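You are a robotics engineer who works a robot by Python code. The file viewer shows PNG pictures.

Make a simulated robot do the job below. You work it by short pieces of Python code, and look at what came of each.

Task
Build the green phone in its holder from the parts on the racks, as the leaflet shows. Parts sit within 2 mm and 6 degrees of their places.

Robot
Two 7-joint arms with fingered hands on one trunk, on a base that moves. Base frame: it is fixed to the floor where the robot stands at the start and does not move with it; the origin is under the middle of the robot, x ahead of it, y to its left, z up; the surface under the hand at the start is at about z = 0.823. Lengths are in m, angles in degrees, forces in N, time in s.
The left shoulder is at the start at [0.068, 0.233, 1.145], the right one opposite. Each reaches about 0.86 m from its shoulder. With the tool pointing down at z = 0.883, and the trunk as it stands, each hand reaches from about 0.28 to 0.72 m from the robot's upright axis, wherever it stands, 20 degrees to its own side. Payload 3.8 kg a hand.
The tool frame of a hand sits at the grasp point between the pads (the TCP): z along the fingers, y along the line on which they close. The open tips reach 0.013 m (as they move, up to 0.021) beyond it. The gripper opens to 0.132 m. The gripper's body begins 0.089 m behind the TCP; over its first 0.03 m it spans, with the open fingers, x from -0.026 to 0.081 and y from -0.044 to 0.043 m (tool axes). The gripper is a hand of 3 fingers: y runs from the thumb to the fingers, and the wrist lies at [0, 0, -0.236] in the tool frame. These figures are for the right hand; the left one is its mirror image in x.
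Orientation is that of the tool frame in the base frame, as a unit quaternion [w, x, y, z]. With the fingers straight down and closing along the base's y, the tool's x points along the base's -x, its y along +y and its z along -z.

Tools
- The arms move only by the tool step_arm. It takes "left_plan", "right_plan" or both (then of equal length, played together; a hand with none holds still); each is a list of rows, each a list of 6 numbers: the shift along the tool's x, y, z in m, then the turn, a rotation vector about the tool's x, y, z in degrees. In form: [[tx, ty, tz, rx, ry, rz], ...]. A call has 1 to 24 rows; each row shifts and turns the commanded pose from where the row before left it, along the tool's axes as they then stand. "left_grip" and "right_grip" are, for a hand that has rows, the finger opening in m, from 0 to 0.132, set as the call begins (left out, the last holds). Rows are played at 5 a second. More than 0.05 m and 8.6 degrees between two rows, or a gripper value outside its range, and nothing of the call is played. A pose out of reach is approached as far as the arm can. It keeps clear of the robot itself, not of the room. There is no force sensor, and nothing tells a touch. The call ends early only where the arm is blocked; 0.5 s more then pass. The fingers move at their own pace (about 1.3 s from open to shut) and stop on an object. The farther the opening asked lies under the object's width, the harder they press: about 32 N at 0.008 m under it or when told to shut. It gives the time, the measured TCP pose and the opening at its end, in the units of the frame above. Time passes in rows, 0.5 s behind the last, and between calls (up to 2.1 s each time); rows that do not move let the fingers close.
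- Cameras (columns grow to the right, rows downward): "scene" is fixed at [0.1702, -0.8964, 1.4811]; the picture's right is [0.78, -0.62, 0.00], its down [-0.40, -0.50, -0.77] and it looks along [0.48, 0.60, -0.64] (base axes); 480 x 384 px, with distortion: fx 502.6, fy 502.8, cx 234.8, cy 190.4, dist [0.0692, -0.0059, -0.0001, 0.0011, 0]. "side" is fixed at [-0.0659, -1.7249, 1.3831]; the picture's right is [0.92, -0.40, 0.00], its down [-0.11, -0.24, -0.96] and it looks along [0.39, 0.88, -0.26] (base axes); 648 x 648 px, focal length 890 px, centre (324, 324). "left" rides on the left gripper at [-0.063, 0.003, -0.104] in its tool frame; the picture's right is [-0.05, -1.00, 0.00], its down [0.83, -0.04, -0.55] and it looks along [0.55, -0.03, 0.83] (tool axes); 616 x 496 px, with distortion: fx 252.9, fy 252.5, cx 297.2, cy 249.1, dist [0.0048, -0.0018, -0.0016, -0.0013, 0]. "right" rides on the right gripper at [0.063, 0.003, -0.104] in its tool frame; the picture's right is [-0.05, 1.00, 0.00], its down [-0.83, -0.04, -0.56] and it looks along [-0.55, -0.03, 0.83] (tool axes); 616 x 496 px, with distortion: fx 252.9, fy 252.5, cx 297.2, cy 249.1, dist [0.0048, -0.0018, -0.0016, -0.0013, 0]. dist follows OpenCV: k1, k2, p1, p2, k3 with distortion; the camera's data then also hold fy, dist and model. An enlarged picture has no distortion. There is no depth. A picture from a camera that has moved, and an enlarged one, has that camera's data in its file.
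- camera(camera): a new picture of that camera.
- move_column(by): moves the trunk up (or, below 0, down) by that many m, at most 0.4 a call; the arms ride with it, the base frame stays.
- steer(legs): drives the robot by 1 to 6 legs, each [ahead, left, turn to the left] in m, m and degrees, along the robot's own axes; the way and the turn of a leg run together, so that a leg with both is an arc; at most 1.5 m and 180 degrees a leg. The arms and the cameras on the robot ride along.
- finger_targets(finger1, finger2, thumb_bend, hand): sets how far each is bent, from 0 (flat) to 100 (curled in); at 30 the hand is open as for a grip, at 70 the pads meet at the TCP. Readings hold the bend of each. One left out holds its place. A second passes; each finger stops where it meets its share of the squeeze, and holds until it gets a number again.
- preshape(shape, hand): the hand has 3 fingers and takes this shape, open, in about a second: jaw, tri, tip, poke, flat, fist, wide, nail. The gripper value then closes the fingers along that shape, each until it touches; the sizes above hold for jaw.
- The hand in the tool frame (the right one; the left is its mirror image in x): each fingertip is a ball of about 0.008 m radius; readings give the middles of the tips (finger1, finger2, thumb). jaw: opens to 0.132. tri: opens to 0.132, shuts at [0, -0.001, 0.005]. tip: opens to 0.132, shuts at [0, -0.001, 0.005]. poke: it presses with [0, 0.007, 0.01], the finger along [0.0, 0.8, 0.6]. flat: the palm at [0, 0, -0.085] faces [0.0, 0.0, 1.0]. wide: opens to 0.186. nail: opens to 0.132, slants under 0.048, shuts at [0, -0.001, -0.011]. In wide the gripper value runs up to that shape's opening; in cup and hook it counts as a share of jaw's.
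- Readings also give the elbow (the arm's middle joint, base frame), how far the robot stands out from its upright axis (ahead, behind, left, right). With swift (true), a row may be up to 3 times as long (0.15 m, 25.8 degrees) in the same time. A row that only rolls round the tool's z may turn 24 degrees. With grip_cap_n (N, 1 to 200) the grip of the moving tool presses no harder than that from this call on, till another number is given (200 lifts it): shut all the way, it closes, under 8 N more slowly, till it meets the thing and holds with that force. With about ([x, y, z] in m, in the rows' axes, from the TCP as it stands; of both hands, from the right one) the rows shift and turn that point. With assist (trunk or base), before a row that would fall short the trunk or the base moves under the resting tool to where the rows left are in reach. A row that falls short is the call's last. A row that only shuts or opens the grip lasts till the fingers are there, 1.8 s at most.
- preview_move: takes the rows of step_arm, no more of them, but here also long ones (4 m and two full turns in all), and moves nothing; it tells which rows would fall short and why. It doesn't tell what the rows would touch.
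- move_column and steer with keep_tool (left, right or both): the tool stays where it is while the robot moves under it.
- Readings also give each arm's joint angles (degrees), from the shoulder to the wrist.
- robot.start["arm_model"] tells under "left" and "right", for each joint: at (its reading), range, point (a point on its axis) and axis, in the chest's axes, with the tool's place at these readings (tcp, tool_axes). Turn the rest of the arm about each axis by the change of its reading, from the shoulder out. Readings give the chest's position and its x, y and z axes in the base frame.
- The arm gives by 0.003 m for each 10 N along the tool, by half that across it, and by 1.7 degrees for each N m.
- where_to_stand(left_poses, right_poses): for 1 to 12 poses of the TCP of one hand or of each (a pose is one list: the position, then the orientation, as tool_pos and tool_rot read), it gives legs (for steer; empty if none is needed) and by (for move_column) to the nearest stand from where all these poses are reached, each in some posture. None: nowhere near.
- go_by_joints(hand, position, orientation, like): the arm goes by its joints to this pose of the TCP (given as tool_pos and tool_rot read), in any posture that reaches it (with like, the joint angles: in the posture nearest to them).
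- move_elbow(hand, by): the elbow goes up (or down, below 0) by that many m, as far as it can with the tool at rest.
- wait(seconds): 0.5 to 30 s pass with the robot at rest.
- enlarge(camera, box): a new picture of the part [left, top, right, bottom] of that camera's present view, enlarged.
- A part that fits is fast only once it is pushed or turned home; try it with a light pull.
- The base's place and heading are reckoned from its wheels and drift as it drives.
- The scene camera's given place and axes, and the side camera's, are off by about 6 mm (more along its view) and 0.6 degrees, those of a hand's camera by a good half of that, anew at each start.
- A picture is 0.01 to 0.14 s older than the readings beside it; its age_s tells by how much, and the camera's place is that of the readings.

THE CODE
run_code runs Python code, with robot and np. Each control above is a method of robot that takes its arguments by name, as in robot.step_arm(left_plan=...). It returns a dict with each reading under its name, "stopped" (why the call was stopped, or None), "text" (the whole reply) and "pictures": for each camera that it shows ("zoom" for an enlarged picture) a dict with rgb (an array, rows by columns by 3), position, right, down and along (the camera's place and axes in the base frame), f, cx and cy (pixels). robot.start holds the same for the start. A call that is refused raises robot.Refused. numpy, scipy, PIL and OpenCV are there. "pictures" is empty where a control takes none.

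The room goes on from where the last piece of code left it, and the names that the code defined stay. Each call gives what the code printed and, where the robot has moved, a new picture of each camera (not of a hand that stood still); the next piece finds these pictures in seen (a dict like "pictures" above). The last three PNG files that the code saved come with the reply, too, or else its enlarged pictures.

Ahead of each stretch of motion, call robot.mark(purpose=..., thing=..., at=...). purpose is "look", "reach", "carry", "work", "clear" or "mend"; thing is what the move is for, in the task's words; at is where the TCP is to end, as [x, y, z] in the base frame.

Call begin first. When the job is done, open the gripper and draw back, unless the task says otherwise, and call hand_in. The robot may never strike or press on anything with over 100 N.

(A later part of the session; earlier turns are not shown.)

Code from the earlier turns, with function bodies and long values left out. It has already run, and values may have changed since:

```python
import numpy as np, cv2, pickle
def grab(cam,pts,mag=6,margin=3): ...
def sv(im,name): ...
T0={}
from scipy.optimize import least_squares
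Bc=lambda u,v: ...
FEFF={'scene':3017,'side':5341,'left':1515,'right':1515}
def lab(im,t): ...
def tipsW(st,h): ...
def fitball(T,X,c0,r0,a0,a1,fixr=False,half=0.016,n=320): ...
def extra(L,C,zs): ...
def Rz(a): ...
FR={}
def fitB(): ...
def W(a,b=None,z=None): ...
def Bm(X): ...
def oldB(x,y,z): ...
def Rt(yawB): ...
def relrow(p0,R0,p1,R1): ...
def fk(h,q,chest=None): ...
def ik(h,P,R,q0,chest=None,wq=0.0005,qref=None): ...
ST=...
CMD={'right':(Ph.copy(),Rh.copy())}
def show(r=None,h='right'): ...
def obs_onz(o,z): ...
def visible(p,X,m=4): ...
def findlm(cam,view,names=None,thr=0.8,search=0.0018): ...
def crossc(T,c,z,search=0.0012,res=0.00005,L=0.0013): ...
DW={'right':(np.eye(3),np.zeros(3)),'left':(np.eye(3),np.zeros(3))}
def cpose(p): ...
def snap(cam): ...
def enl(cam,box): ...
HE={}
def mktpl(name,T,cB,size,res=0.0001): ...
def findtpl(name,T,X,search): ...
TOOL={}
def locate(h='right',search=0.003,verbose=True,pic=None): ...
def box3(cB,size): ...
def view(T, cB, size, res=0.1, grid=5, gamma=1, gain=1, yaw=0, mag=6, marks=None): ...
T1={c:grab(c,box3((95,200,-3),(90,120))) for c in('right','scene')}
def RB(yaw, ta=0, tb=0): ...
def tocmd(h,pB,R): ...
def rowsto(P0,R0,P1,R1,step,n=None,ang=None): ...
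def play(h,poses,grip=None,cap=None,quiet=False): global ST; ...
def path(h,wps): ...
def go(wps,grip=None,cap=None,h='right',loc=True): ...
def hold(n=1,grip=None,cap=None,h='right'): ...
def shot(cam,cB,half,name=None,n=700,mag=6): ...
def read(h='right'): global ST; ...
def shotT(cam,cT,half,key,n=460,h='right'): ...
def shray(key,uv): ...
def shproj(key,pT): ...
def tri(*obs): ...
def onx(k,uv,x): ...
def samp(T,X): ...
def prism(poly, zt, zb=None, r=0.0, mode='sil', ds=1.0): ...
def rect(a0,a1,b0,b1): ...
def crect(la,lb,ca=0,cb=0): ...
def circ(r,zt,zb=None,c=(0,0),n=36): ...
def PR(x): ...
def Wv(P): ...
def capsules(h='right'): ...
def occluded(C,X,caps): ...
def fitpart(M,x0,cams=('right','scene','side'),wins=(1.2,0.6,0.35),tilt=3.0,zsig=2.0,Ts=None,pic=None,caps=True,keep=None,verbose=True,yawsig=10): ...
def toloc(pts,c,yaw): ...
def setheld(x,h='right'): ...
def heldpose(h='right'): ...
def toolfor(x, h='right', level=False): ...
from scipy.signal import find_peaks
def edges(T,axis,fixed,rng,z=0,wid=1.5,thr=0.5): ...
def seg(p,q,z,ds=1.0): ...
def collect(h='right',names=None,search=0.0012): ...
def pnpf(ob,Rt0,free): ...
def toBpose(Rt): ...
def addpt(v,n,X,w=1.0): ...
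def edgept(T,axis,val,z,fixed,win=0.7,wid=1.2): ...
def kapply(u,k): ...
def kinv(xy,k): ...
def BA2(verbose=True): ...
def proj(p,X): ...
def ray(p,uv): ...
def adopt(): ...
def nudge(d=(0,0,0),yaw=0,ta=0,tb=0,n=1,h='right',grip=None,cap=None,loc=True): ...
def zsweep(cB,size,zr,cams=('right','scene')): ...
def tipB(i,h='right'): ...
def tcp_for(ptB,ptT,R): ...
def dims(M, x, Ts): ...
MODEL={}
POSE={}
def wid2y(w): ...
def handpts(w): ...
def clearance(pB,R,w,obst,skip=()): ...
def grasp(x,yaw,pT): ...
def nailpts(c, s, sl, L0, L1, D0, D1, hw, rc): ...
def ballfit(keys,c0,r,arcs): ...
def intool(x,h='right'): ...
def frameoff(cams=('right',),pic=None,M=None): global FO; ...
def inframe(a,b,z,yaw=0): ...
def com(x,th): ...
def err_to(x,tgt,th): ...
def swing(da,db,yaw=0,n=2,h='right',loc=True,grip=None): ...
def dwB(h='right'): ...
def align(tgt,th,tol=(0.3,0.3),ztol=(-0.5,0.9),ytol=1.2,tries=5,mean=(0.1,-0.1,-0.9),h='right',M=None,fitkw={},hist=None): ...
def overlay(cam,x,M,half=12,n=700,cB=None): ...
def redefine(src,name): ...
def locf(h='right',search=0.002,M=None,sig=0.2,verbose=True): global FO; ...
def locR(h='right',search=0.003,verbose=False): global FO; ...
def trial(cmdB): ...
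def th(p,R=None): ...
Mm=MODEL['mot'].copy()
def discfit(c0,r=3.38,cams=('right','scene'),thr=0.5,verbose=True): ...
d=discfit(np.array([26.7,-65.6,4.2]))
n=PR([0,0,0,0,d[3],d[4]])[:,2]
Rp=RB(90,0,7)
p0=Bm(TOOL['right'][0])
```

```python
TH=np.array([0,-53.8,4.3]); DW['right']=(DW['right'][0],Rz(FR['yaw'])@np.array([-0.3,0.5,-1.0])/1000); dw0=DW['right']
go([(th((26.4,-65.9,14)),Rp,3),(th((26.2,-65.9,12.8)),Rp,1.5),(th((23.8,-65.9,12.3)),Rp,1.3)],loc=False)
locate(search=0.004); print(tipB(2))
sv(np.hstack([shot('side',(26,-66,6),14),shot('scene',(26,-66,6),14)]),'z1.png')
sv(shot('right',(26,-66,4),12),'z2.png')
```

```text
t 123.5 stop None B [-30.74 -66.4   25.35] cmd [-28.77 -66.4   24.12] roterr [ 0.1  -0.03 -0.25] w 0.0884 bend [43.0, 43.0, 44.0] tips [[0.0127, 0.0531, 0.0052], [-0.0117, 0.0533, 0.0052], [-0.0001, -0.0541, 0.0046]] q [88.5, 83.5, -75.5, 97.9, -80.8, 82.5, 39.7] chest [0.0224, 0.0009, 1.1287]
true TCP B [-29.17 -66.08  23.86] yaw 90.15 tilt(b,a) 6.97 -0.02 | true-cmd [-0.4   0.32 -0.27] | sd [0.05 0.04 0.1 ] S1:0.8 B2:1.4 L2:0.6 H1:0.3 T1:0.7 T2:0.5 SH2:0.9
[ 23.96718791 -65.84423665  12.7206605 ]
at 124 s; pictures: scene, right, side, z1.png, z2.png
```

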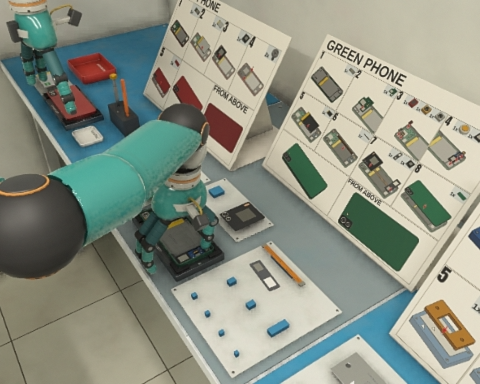

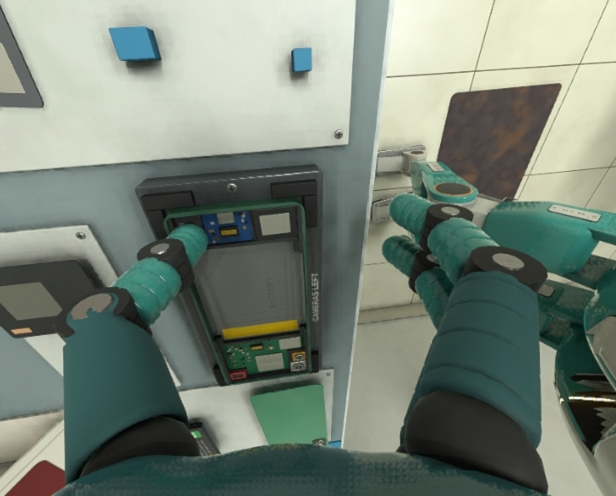

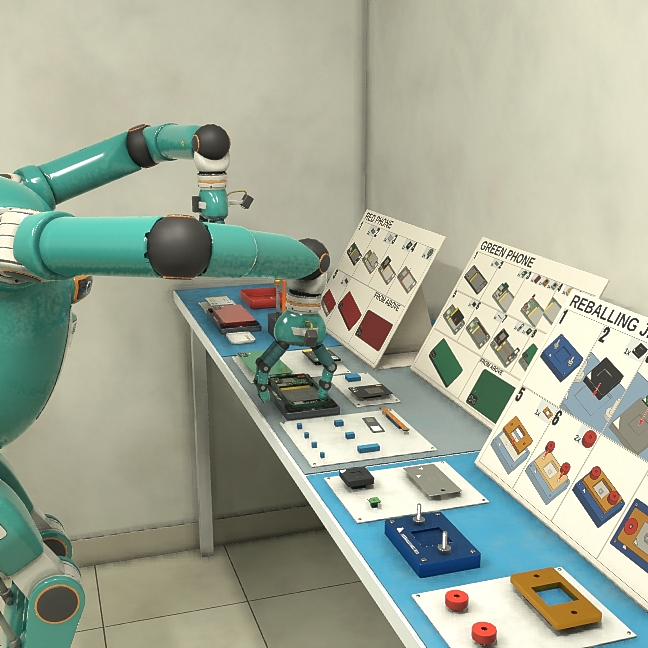

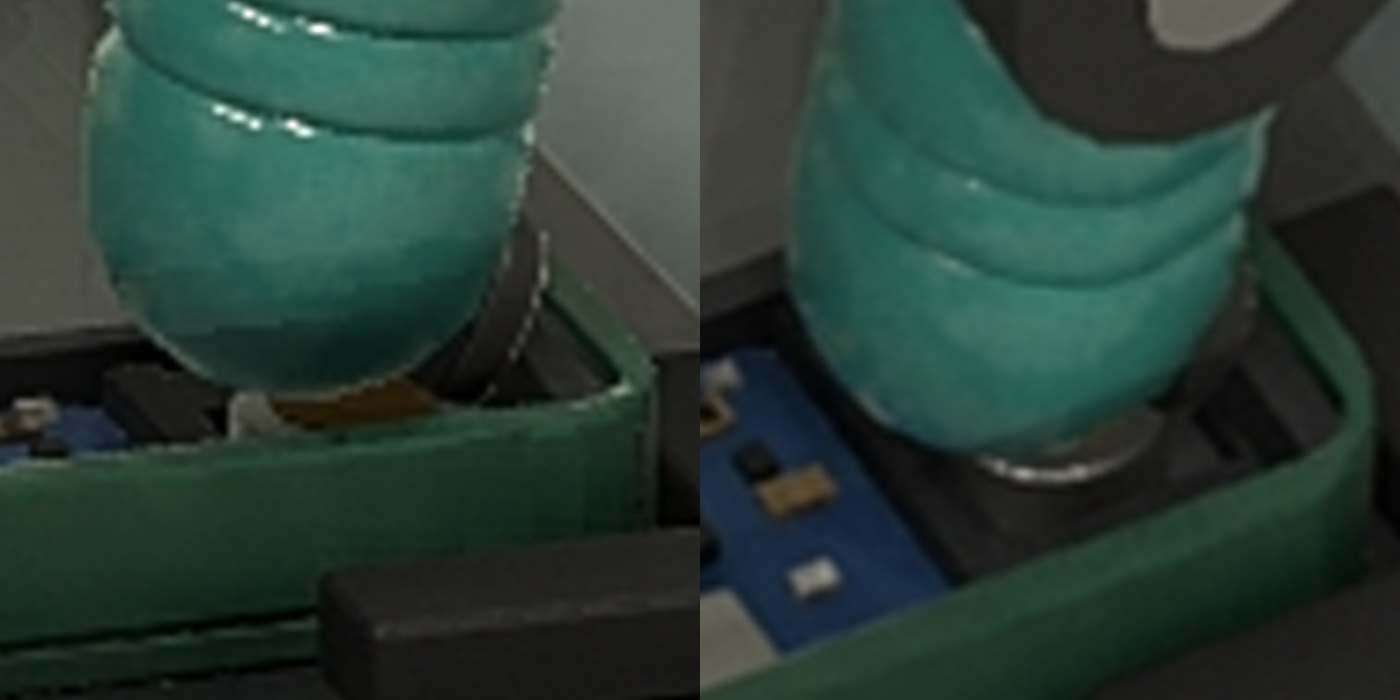

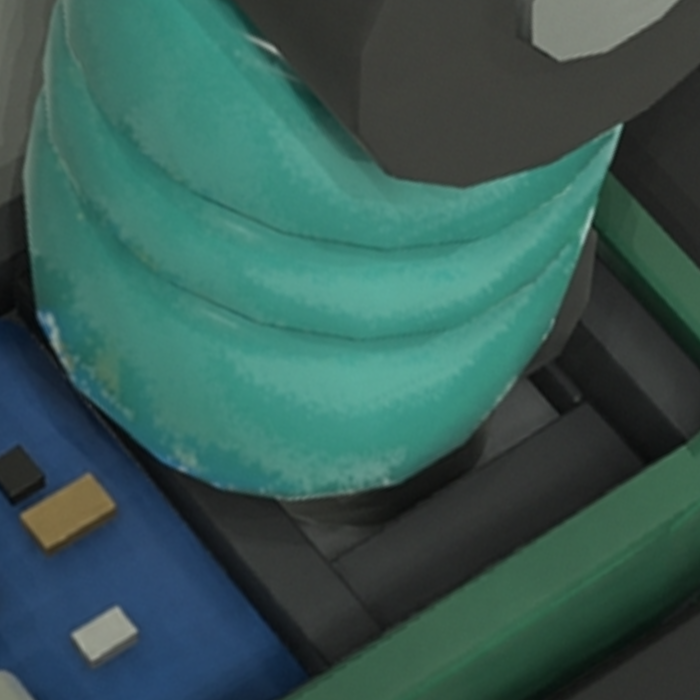

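```python
DW['right']=(DW['right'][0],Rz(FR['yaw'])@np.array([-0.35,0.3,-0.5])/1000)
robot.mark(purpose='work',thing='round motor',at=[float(v) for v in W(th((25.2,-65.9,9.6)))])
go([(th((25.2,-65.9,12.6)),Rp,3),(th((25.2,-65.9,9.6)),Rp,1.6),(th((25.2,-65.9,9.6)),Rp,1.6)],loc=False)
robot.mark(purpose='work',thing='blue sub-board',at=[float(v) for v in W(th((5.9,-64.5,8.4)))])
go([(th((24,-65.8,16.5)),Rp,8),(th((8,-64.6,17)),Rp,17),(th((5.9,-64.3,12)),Rp,6),(th((5.9,-64.3,8.4)),Rp,1.9),(th((5.9,-64.3,8.4)),Rp,2)],loc=False)
robot.mark(purpose='work',thing='black speaker',at=[float(v) for v in W(th((-20.3,-65.8,10.5)))])
go([(th((5,-64.4,16)),Rp,8),(th((-17,-65.6,18.5)),Rp,23),(th((-20.3,-65.8,14)),Rp,6),(th((-20.3,-65.8,10.5)),Rp,1.9),(th((-20.3,-65.8,10.5)),Rp,2),(th((-20.3,-65.8,17)),Rp,7),(th((-18,-58,27)),Rp,14)],loc=False)
locate(search=0.004)
d=discfit(np.array([26.3,-65.9,3.9]))
sv(view('right',(0,-64,3.5),(80,40),res=0.08,gamma=0.7),'z1.png')
sv(shot('scene',(3,-66,3),40,n=900),'z2.png')
```

```text
t 124.4 stop None B [-28.28 -67.86  24.45] cmd [-27.32 -66.2   20.92] roterr [ 0.36 -0.14  0.16] w 0.0884 bend [43.0, 43.0, 44.0] tips [[0.0127, 0.0531, 0.0052], [-0.0117, 0.0533, 0.0052], [-0.0001, -0.0541, 0.0046]] q [88.4, 83.5, -75.5, 97.7, -81.0, 82.2, 40.0] chest [0.0224, 0.001, 1.128]
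t 125.8 stop None B [-46.88 -63.95  21.95] cmd [-46.62 -64.6   19.72] roterr [ 0.45 -0.07  0.25] w 0.0896 bend [43.0, 43.0, 43.0] tips [[0.0127, 0.0531, 0.0052], [-0.0117, 0.0533, 0.0052], [-0.0001, -0.0541, 0.0046]] q [87.3, 85.8, -75.2, 102.7, -81.3, 81.1, 42.6] chest [0.0224, 0.0009, 1.128]
t 127.8 stop None B [-71.84 -57.89  38.75] cmd [-70.52 -58.3   38.32] roterr [0.05 0.04 0.09] w 0.0901 bend [43.0, 43.0, 43.0] tips [[0.0127, 0.0531, 0.0052], [-0.0117, 0.0533, 0.0052], [-0.0001, -0.0541, 0.0046]] q [87.6, 89.2, -73.6, 109.1, -80.1, 82.3, 45.9] chest [0.0228, 0.001, 1.1279]
true TCP B [-71.58 -57.94  38.16] yaw 89.64 tilt(b,a) 6.95 0.07 | true-cmd [-1.06  0.36 -0.17] | sd [0.04 0.04 0.1 ] S1:0.7 B2:1.0 B4:0.8 L2:0.9 H1:0.5 P1:0.7 P2:0.4 C1:0.2 C2:0.3 T1:0.9 T2:0.1
disc [ 26.26 -65.98   3.73   1.28  -0.43   3.42] sd [0.04 0.03 0.07 0.36 0.34 0.01] [60, 60] 0.63
at 128 s; pictures: scene, right, side, z1.png, z2.png
```

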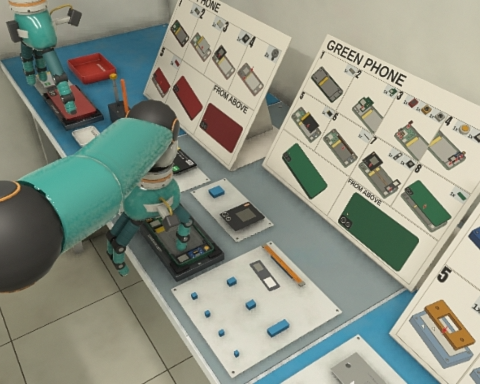

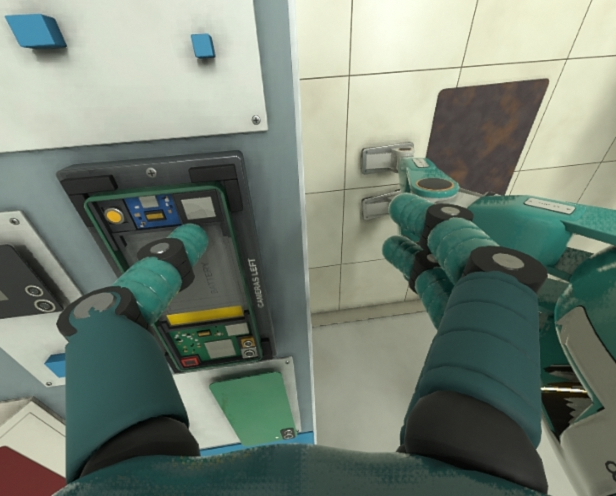

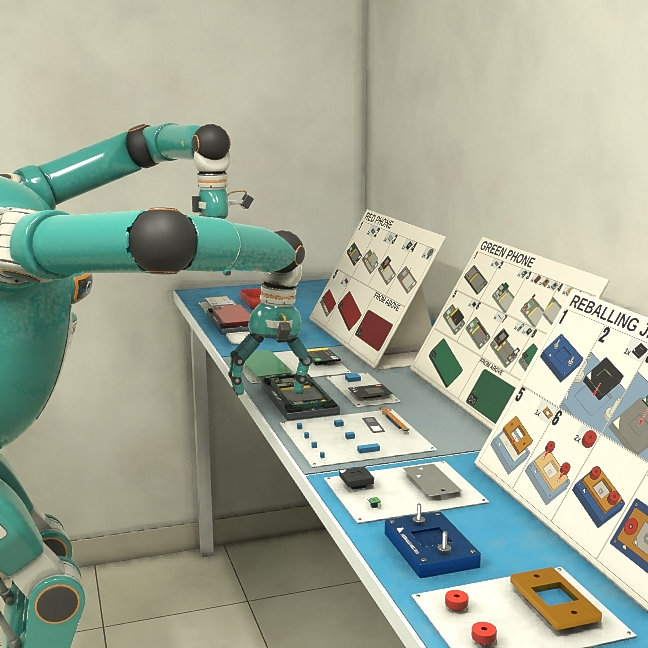

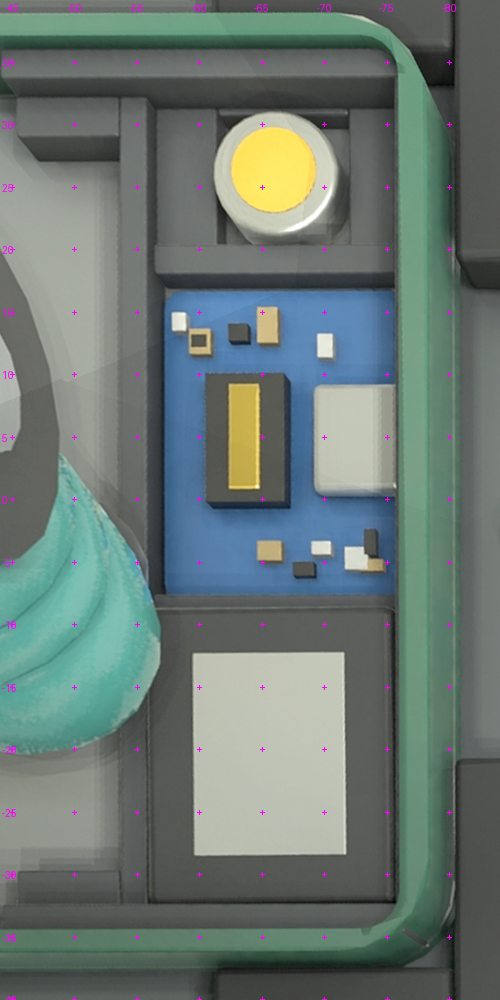

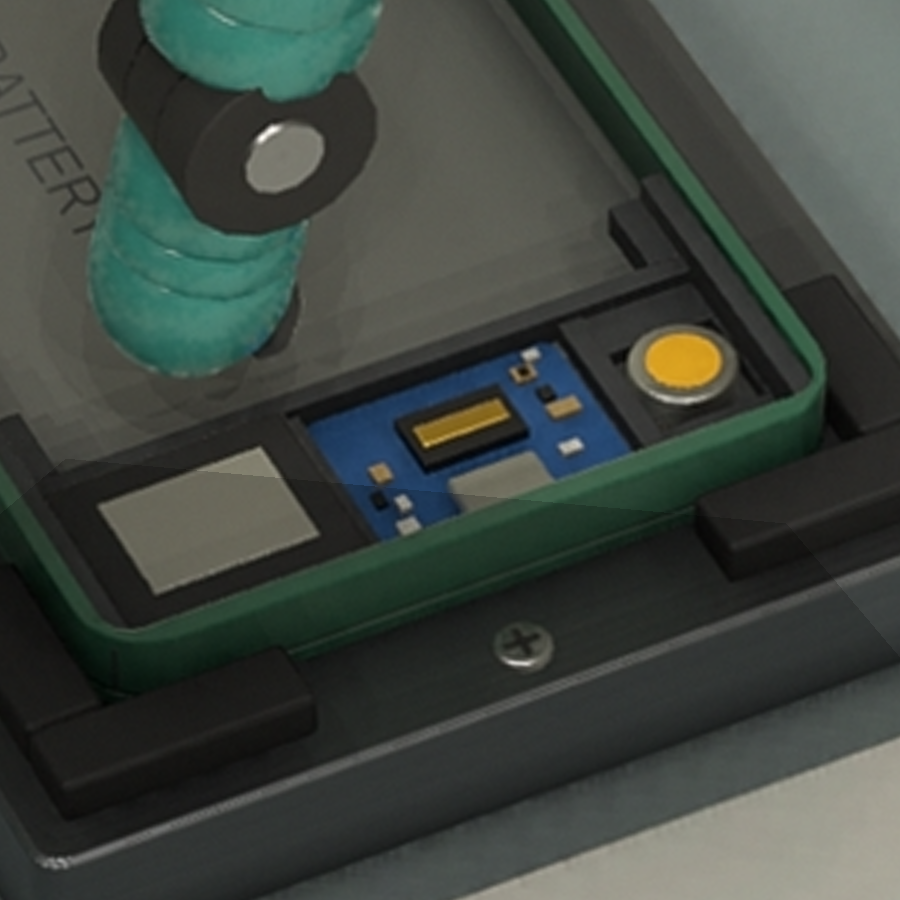

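```python
MODEL['bat']=prism(crect(58,84),0,-4.5,r=1.5,ds=1.0)
Tb={'right':T1['right'],'scene':T0['scene'],'side':T0['side'],'left':T0['left']}
print(FEFF)
xb=fitpart(MODEL['bat'],[108,207,0.4,1.2,0,0],Ts={'right':T1['right'],'scene':T1['scene']},tilt=0.05,zsig=0.5,caps=False,wins=(2,1,0.5),pic='z1.png')
dims(MODEL['bat'],xb,{'right':T1['right'],'scene':T1['scene']})
sv(view(T1['right'],(108,207,0.4),(76,104),res=0.1,grid=10),'z2.png')
print(HE)
```

```text
{'scene': 3017, 'side': 5341, 'left': 1515, 'right': 1515}
part a,b,z [109.2  209.31  -0.56] yaw 1.50 tilt(a,b) -0.61 1.74 sd [0.04 0.09 0.11 0.07 0.09 0.17] [('right', 264, 0.119), ('scene', 263, 0.161)]
    right {(0, -1, np.float64(42.0)): -0.12, (1, 0, np.float64(29.0)): -0.32, (0, 1, np.float64(42.0)): -0.22, (-1, 0, np.float64(29.0)): -0.08}
    scene {(0, -1, np.float64(42.0)): -0.22, (1, 0, np.float64(29.0)): 0.02, (0, 1, np.float64(42.0)): -0.02, (-1, 0, np.float64(29.0)): -0.22}
{'right': (array([[-0.05644567, -0.83051566, -0.5541278 ],
       [ 0.99840263, -0.04558417, -0.03338064],
       [ 0.00246369, -0.55512685,  0.83176205]]), array([ 0.06552795,  0.00501336, -0.10625294])), 'left': (array([[-0.05117382,  0.83032809,  0.55492026],
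       [-0.99868847, -0.04165472, -0.02976936],
       [-0.00160329, -0.55571588,  0.83137073]]), array([-0.06321831,  0.00144762, -0.11023265]))}
at 128 s; pictures: z1.png, z2.png
```

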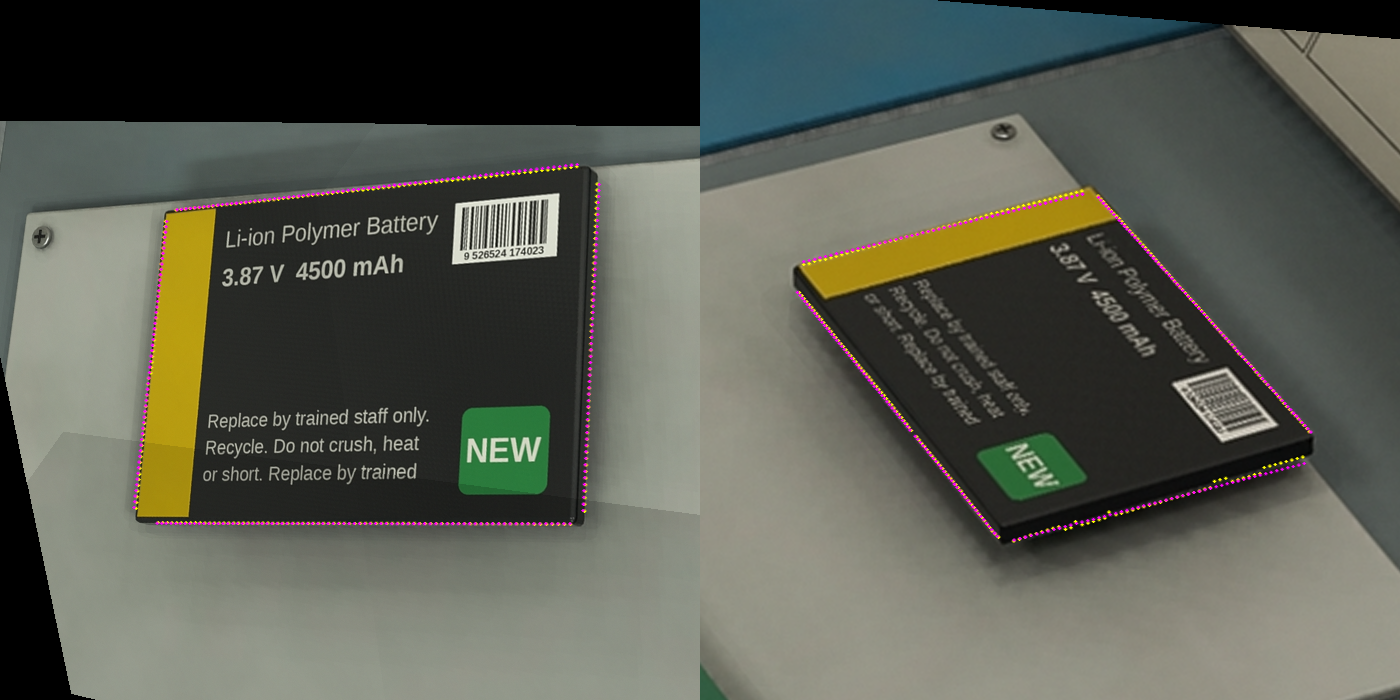

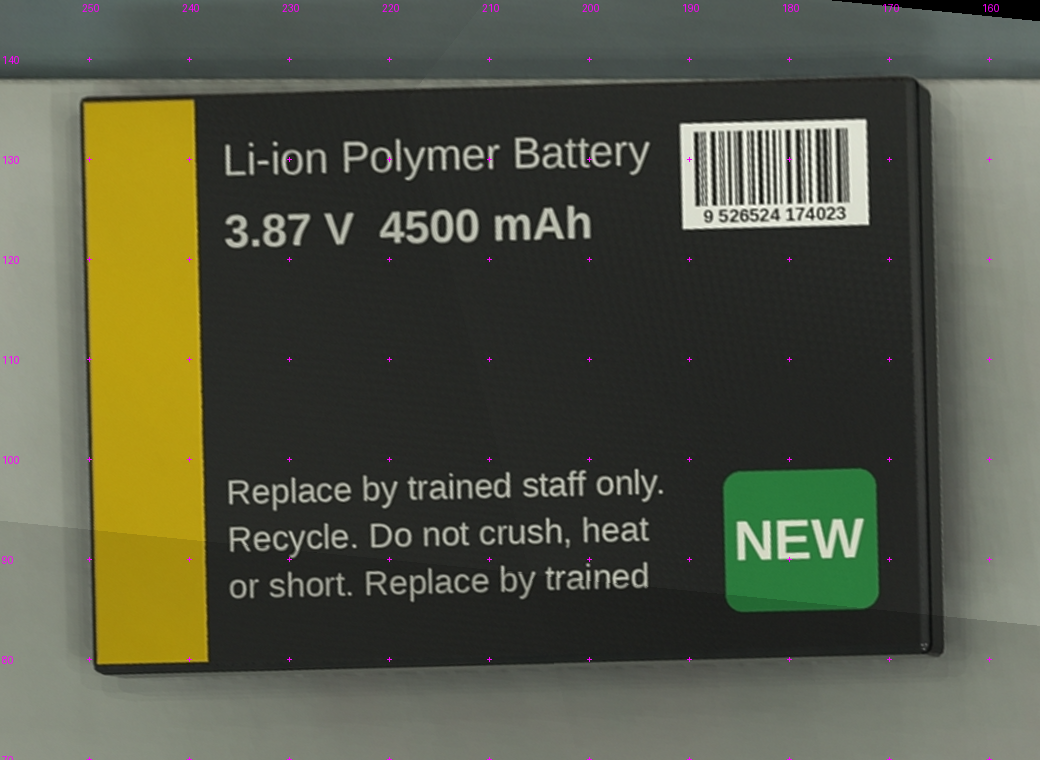

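```python
DW['right']=(np.eye(3),Rz(FR['yaw'])@np.array([-0.3,0.3,-0.5])/1000)
wps=[((-45,-20,45),RB(90,0,6),46),((95,190,40),RB(91.3,0,0.5),46),((107.5,207,24),RB(91.35),26)]
poses=path('right',wps); P,R=CMD['right']; rows=[]
for P1,R1 in poses: rows.append([float(v) for v in relrow(P,R,P1,R1)]); P,R=P1,R1
P1,R1=tocmd('right',(108,208.5,-6),RB(91.35)); rows.append([float(v) for v in relrow(P,R,P1,R1)])
print(robot.preview_move(right_plan=rows)['text'])
print({k:v for k,v in ST.items() if k not in('text','pictures')})
```

```text
every row is in reach
right fingertips at the last pose, as now bent (base frame): [[0.581, -0.112, 0.828], [0.583, -0.088, 0.828], [0.689, -0.108, 0.829]]
{'stopped': None, 't': 127.8, 'left_tool_pos': [0.4398, -0.0241, 1.0366], 'left_tool_rot': [0.0, -0.001, 1.0, 0.001], 'left_width': 0.1322, 'left_shape': 'jaw', 'left_bend': [30.0, 30.0, 30.0], 'left_fingertips': [[-0.0124, 0.0742, 0.0053], [0.0119, 0.0737, 0.0048], [-0.0003, -0.0745, 0.0045]], 'left_joint angles': [125.1, 38.7, -75.9, 93.2, -71.0, 92.4, -7.5], 'left_elbow': [0.3723, 0.2661, 1.2536], 'right_tool_pos': [0.4301, -0.3503, 0.8779], 'right_tool_rot': [-0.041, -0.666, 0.743, 0.045], 'right_width': 0.0901, 'right_shape': 'nail', 'right_bend': [43.0, 43.0, 43.0], 'right_fingertips': [[0.0127, 0.0531, 0.0052], [-0.0117, 0.0533, 0.0052], [-0.0001, -0.0541, 0.0046]], 'right_joint angles': [87.6, 89.2, -73.6, 109.1, -80.1, 82.3, 45.9], 'right_elbow': [0.2181, -0.5204, 1.174], "right joints allow a turn about the tool's z of": [120.0, -210.0], 'trunk travel left (down, up)': [-0.425, 0.057], 'robot x, y, heading': [0.0003, -0.001, 0.1], 'stands out': [0.526, 0.28, 0.324, 0.595], 'chest position': [0.0228, 0.001, 1.1279], 'chest axes': [[0.9401, 0.0, -0.341], [0.0, 1.0, -0.0001], [0.341,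 0.0001, 0.9401]]}
at 128 s; pictures: scene, side
```

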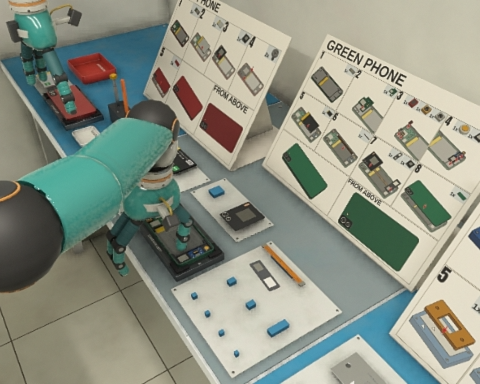

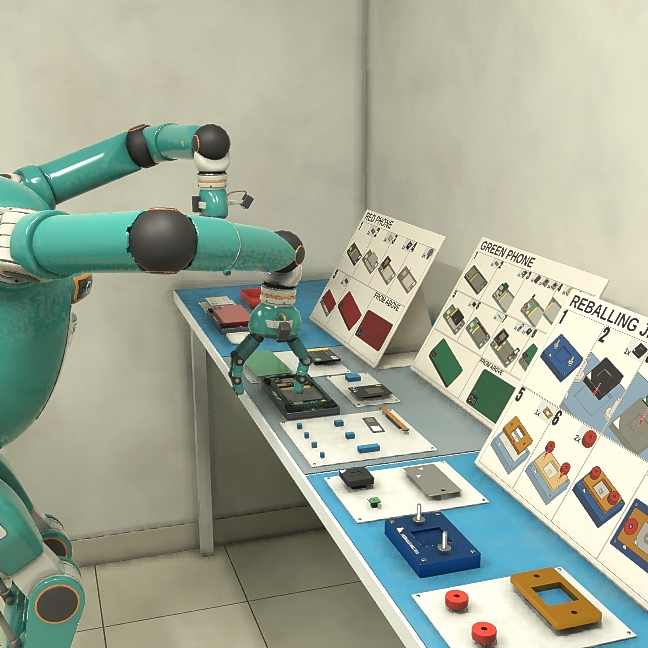

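```python
robot.mark(purpose='reach',thing='battery',at=[float(v) for v in W(108,208.5,-5)])
go([((-45,-20,45),RB(90,0,6),46),((95,190,38),RB(91.3,0,0.5),46),((107.5,207,20),RB(91.35),26)],grip=0.057,loc=False)
locate(search=0.004,pic='z3.png')
Tb={c:grab(c,box3((108,208,0),(70,96))) for c in ('right','scene','side')}
sv(view(Tb['right'],(108,207,0.4),(76,104),res=0.1,grid=10),'z2.png')
sv(np.hstack([shot('side',(108,208,15),55),shot('scene',(108,208,15),55)]),'z1.png')
```

```text
t 130.3 stop None B [108.27 207.76  19.65] cmd [107.8 206.7  20.5] roterr [-0.4   0.1   0.06] w 0.0559 bend [55.0, 55.0, 42.0] tips [[0.0122, 0.0359, -0.0045], [-0.0119, 0.0354, -0.0057], [-0.0003, -0.0383, -0.0061]] q [102.9, 33.1, -76.6, 50.9, -89.2, 85.3, 44.1] chest [0.0219, 0.0011, 1.1308]
true TCP B [108.42 208.03  18.71] yaw 91.40 tilt(b,a) 0.00 -0.02 | true-cmd [ 0.62  1.33 -1.79] | sd [0.14 0.24 0.29] L3:0.1 L4:0.0
at 130 s; pictures: scene, right, side, z3.png, z2.png, z1.png
```

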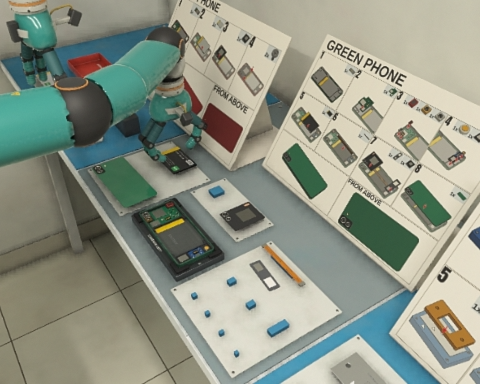

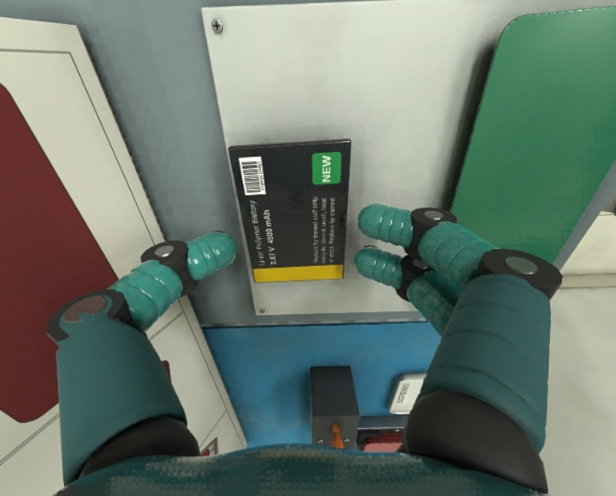

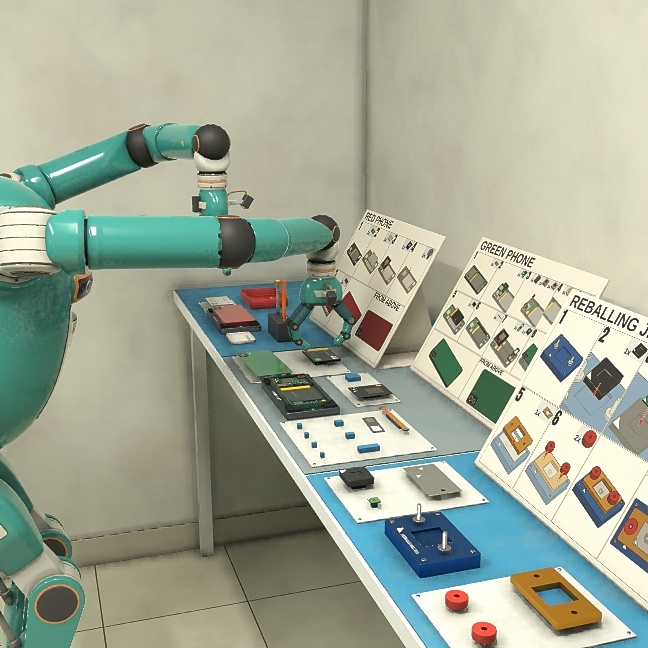

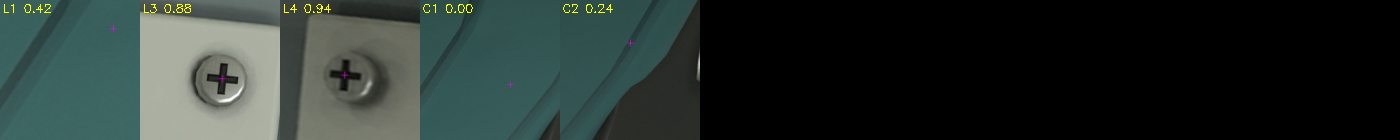

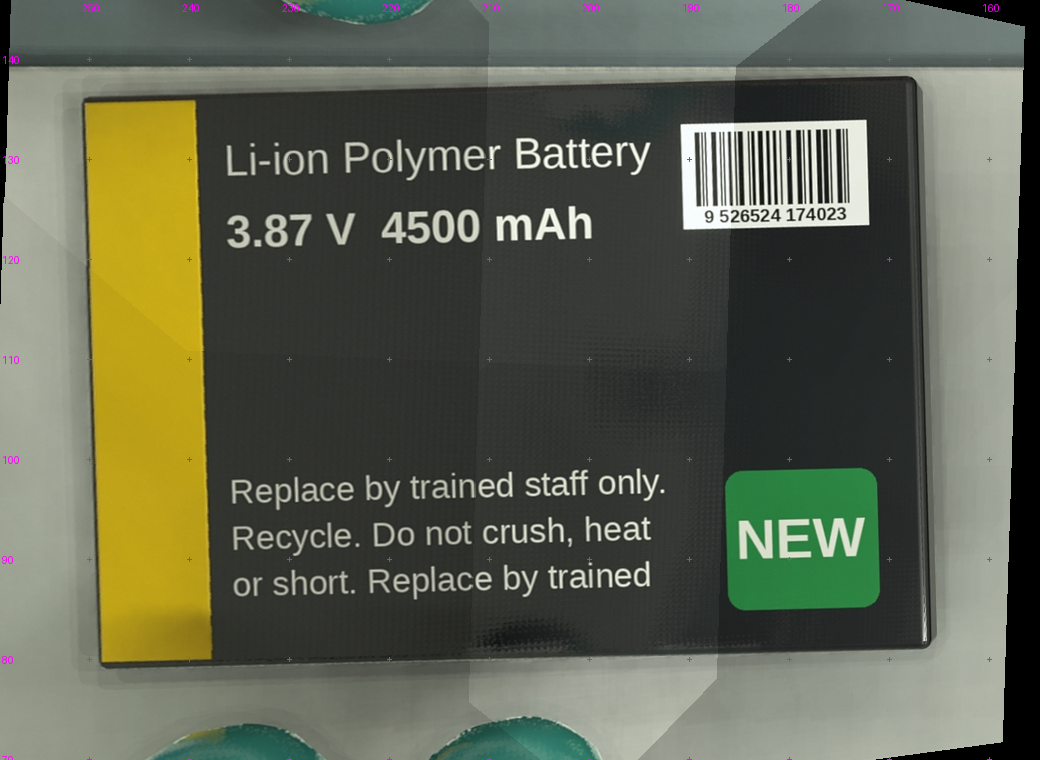

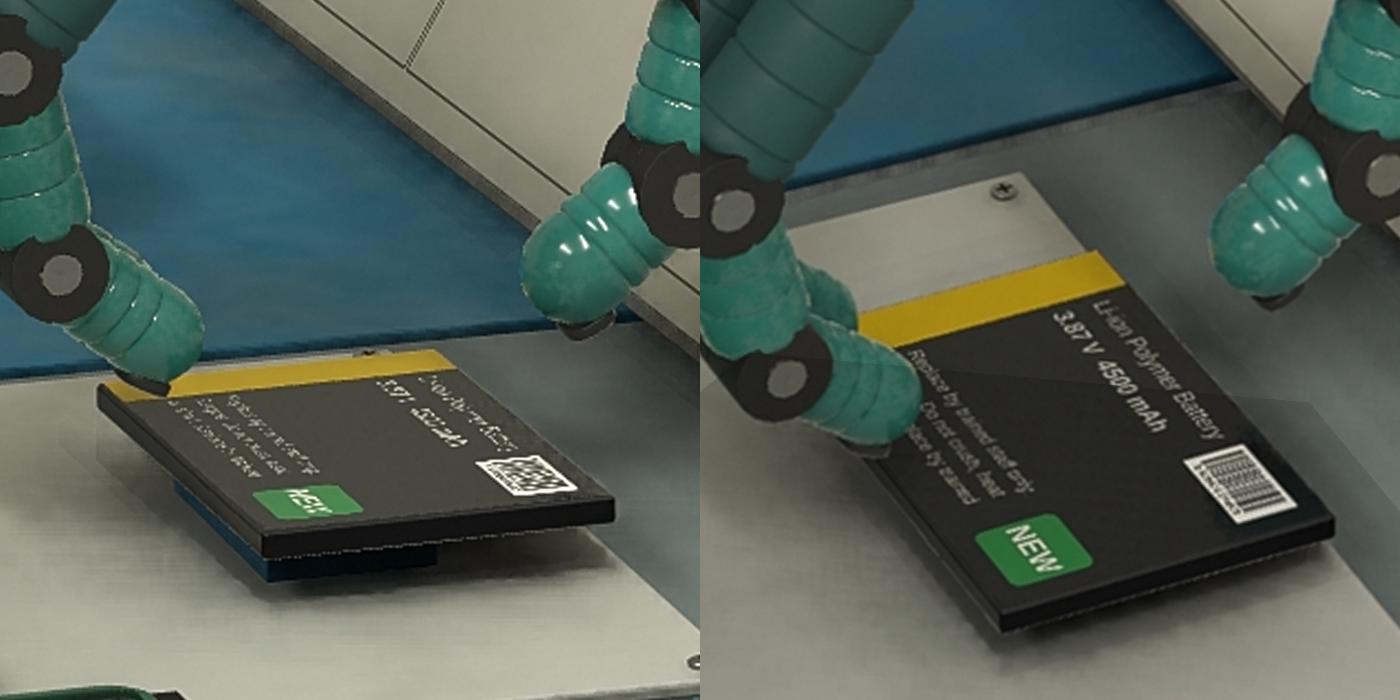

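```python
MB=prism(crect(57.2,83.6),0,-4.5,r=1.2,ds=1.0)
xb=fitpart(MB,[108.6,208.4,0.3,1.5,0,0],Ts=Tb,tilt=0.01,zsig=0.3,wins=(1,0.5,0.3))
dims(MB,xb,Tb)
def ledges(T,x,axis,fixed,rng,z=0,wid=1.5,thr=2.0):
    s=np.arange(rng[0],rng[1],0.03); o=np.linspace(-wid,wid,9)
    G=np.zeros((len(s),9,3)); G[...,axis]=s[:,None]; G[...,1-axis]=fixed+o[None]; G[...,2]=z
    col=np.sqrt(np.maximum(samp(T,Wv(G@PR(x).T+x[:3])),0)*255).mean(1); g=np.nan_to_num(np.linalg.norm(np.gradient(col,axis=0),axis=1))
    pk,_=find_peaks(g,height=thr,prominence=thr*0.6,distance=8); C=(Bm(cpose(T[0])[1])-x[:3])@PR(x)
    return 'slope %.2f: '%((np.mean(rng)-C[axis])/(C[2]-z))+' '.join('%.2f(%.1f)'%(s[i],g[i]) for i in pk)
for T in (Tb['right'],T1['right']):
    print('stripe b',ledges(T,xb,1,0,(26,46)),'| far end',ledges(T,xb,1,0,(-46,-38)))
    print('stripe a',ledges(T,xb,0,36,(-32,-25)),'|',ledges(T,xb,0,36,(25,32)))
    print('mid a',ledges(T,xb,0,-10,(-32,-26)),'|',ledges(T,xb,0,-10,(26,32)))
    print('bar b',ledges(T,xb,1,24.3,(-40,-15),wid=0.2,thr=6),'| a',ledges(T,xb,0,-35.7,(11,28),wid=0.2,thr=6))
    print('new b',ledges(T,xb,1,-12,(-40,-18),wid=0.8),'| a',ledges(T,xb,0,-30,(-27,-6),wid=2,thr=3))
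```

```text
part a,b,z [ 1.0871e+02  2.0923e+02 -2.0000e-02] yaw 1.46 tilt(a,b) -0.79 0.00 sd [0.02 0.03 0.04 0.05 0.06 0.01] [('right', 266, 0.066), ('scene', 216, 0.107), ('side', 253, 0.374)]
    right {(0, -1, np.float64(41.8)): -0.06, (1, 0, np.float64(28.6)): 0.08, (0, 1, np.float64(41.8)): -0.4, (-1, 0, np.float64(28.6)): 0.02}
    scene {(0, -1, np.float64(41.8)): -0.1, (1, 0, np.float64(28.6)): -0.09, (0, 1, np.float64(41.8)): -0.18, (-1, 0, np.float64(28.6)): -0.22}
    side {(0, -1, np.float64(41.8)): 0.14, (1, 0, np.float64(28.6)): -0.18, (0, 1, np.float64(41.8)): 0.2, (-1, 0, np.float64(28.6)): -0.05}
stripe b slope 0.84: 30.02(12.5) 41.30(9.1) 41.66(8.6) | far end slope 0.21: -43.27(5.0) -42.67(18.2) -42.28(6.1) -41.92(2.3) -41.65(6.0)
stripe a slope -0.19: -28.70(9.6) -28.07(11.5) | slope 0.27: 28.30(12.6) 28.84(9.5) 31.81(11.0)
mid a slope -0.19: -28.64(13.1) | slope 0.28: 28.67(13.5) 29.12(2.6) 30.44(10.6)
bar b slope 0.33: -37.60(22.4) -24.22(14.5) -18.79(23.2) | a slope 0.20: 13.79(35.7) 16.13(7.2) 23.48(7.8) 24.38(34.1)
new b slope 0.32: -37.66(10.0) -22.45(8.6) -22.15(7.1) | a slope -0.09: -24.39(12.0) -19.26(15.8) -18.60(10.9) -17.58(10.7) -16.98(10.0) -16.02(11.3) -15.36(19.3) -10.41(12.7)
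stripe b slope 0.75: 30.20(11.5) 41.51(9.0) 41.84(8.0) | far end slope 0.43: -43.99(5.4) -42.91(3.8) -42.55(4.8) -41.65(3.2)
stripe a slope 0.14: -29.06(9.7) -28.04(12.8) | slope 0.37: 28.45(9.5) 28.93(8.7) 30.64(4.9)
mid a slope 0.13: -29.12(9.5) | slope 0.38: 28.70(9.6) 29.24(5.8)
bar b slope 0.49: -37.57(13.2) -18.73(14.8) | a slope 0.34: 13.79(17.9) 24.44(16.7)
new b slope 0.48: -37.54(5.5) -22.21(5.8) | a slope 0.19: -24.54(7.4) -19.35(10.6) -18.69(7.8) -17.70(6.9) -17.04(6.4) -16.08(7.2) -15.42(11.9) -10.44(7.4)
at 130 s; pictures: none, as the robot has not moved
```

```python
T2v={'right':Tb['right'],'left':T1['right']}
x0=np.array([108.7,209.1,0.3,1.46,0,0])
Mout=prism(crect(57.35,83.6),-0.15,-4.5,r=1.2,ds=1.0)
xb=fitpart(Mout,x0,Ts={'right':Tb['right'],'scene':Tb['scene']},tilt=1e-4,zsig=0.15,wins=(0.6,0.4,0.25))
for T in (Tb['right'],T1['right'],Tb['scene']):
    print('stripe b',ledges(T,xb,1,0,(26,46)),'| far end',ledges(T,xb,1,0,(-46,-38)))
    print('stripe a',ledges(T,xb,0,36,(-32,-25)),'|',ledges(T,xb,0,36,(25,32)))
    print('bar b',ledges(T,xb,1,24.0,(-40,-15),wid=0.15,thr=6),'| a',ledges(T,xb,0,-36.7,(11,28),wid=0.2,thr=6))
    print('new b',ledges(T,xb,1,-12.5,(-40,-18),wid=0.8,thr=4),'| a',ledges(T,xb,0,-30,(-27,-22),wid=2,thr=3),ledges(T,xb,0,-30,(-13,-6),wid=2,thr=3))
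```

```text
part a,b,z [1.0874e+02 2.0930e+02 1.5000e-01] yaw 1.45 tilt(a,b) -0.00 0.00 sd [0.02 0.03 0.06 0.04 0.   0.  ] [('right', 214, 0.02), ('scene', 218, 0.313)]
stripe b slope 0.82: 29.51(12.7) 40.61(9.3) 40.94(8.7) | far end slope 0.20: -43.24(5.1) -42.64(18.0) -42.25(6.0) -41.89(2.2) -41.65(6.0)
stripe a slope -0.18: -28.64(9.9) -28.01(11.7) | slope 0.27: 28.09(12.7) 28.63(9.6) 31.60(11.1)
bar b slope 0.31: -37.57(37.1) -24.22(11.5) -18.82(26.5) | a slope 0.20: 13.82(35.7) 24.44(33.7)
new b slope 0.30: -37.66(13.0) -22.42(11.2) -22.15(8.6) | a slope -0.15: -24.45(12.1) slope -0.03: -10.45(12.7)
stripe b slope 0.73: 29.72(11.6) 40.88(9.3) 41.21(8.2) | far end slope 0.41: -43.90(5.5) -42.82(3.8) -42.46(4.9) -41.53(3.2)
stripe a slope 0.13: -29.60(3.7) -29.18(9.7) -28.16(12.7) | slope 0.37: 28.18(9.7) 28.63(9.1) 30.34(5.2)
bar b slope 0.47: -37.54(17.8) -18.67(17.0) | a slope 0.33: 13.88(17.8) 24.56(17.1)
new b slope 0.46: -37.51(7.0) -22.18(6.8) | a slope 0.15: -24.54(7.4) slope 0.21: -10.42(7.3)
stripe b slope 1.34: 29.51(2.6) | far end slope 1.22: 
stripe a slope 0.58:  | slope 0.67: 
bar b slope 1.24:  | a slope 0.65: 13.67(7.3) 24.74(7.2)
new b slope 1.24:  | a slope 0.59:  slope 0.61:
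at 130 s; pictures: none, as the robot has not moved
```

```python
MBo=prism(crect(57.3,82.8),-0.1,-4.4,r=1.2,ds=1.0)
MBf=np.vstack([seg((-26,29.9),(26,29.9),0,ds=1.0),prism(rect(13.82,24.44,-37.2,-18.42),0,ds=0.7),prism(rect(-24.45,-10.45,-37.25,-21.8),0,r=2,ds=0.7)])
MODEL['bat']=np.vstack([MBo,MBf])
xb=fitpart(MODEL['bat'],[108.75,208.92,0.2,1.45,0,0],Ts=Tb,tilt=1e-4,zsig=0.15,wins=(0.5,0.3)); POSE['bat']=xb
Rb_=RB(xb[3]+90); pg=tcp_for(xb[:3],(0,-1.0,-3.0),Rb_); print(pg)
go([(pg+[0,0,9],Rb_,8)],grip=0.052,loc=False)
locate(search=0.003)
x=fitpart(MODEL['bat'],xb,cams=('right',),tilt=1e-4,zsig=1,wins=(0.6,0.3)); print(intool(x))
sv(np.hstack([shot('side',tipB(0)-[0,0,4],16),shot('side',tipB(2)-[0,0,4],16)]),'z1.png')
sv(np.hstack([shot('right',tipB(0)-[0,0,4],16),shot('right',tipB(2)-[0,0,4],16)]),'z2.png')
```

```text
part a,b,z [1.0873e+02 2.0888e+02 1.8000e-01] yaw 1.49 tilt(a,b) -0.00 -0.00 sd [0.01 0.02 0.03 0.03 0.   0.  ] [('right', 444, 0.022), ('scene', 383, 0.131), ('side', 431, 0.142)]
[107.73458235 208.8498217   -2.82347673]
t 131.1 stop None B [105.29 207.45   8.15] cmd [107.12 207.52   7.97] roterr [-0.41  0.12  0.07] w 0.0534 bend [60.0, 60.0, 45.0] tips [[0.0122, 0.0289, -0.0084], [-0.012, 0.0291, -0.0078], [-0.0001, -0.0287, -0.0102]] q [101.9, 32.7, -76.9, 50.9, -89.7, 84.1, 44.2] chest [0.0218, 0.0009, 1.1308]
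true TCP B [107.72 208.42   6.68] yaw 91.41 tilt(b,a) -0.01 0.03 | true-cmd [ 0.6   0.91 -1.28] | sd [0.1  0.2  0.28] L3:0.0 L4:0.0
part a,b,z [1.0877e+02 2.0889e+02 1.6000e-01] yaw 1.50 tilt(a,b) -0.00 -0.00 sd [0.02 0.02 0.04 0.03 0.   0.  ] [('right', 384, 0.021)]
[-0.44 -1.05  6.53]
at 131 s; pictures: scene, right, side, z1.png, z2.png
```

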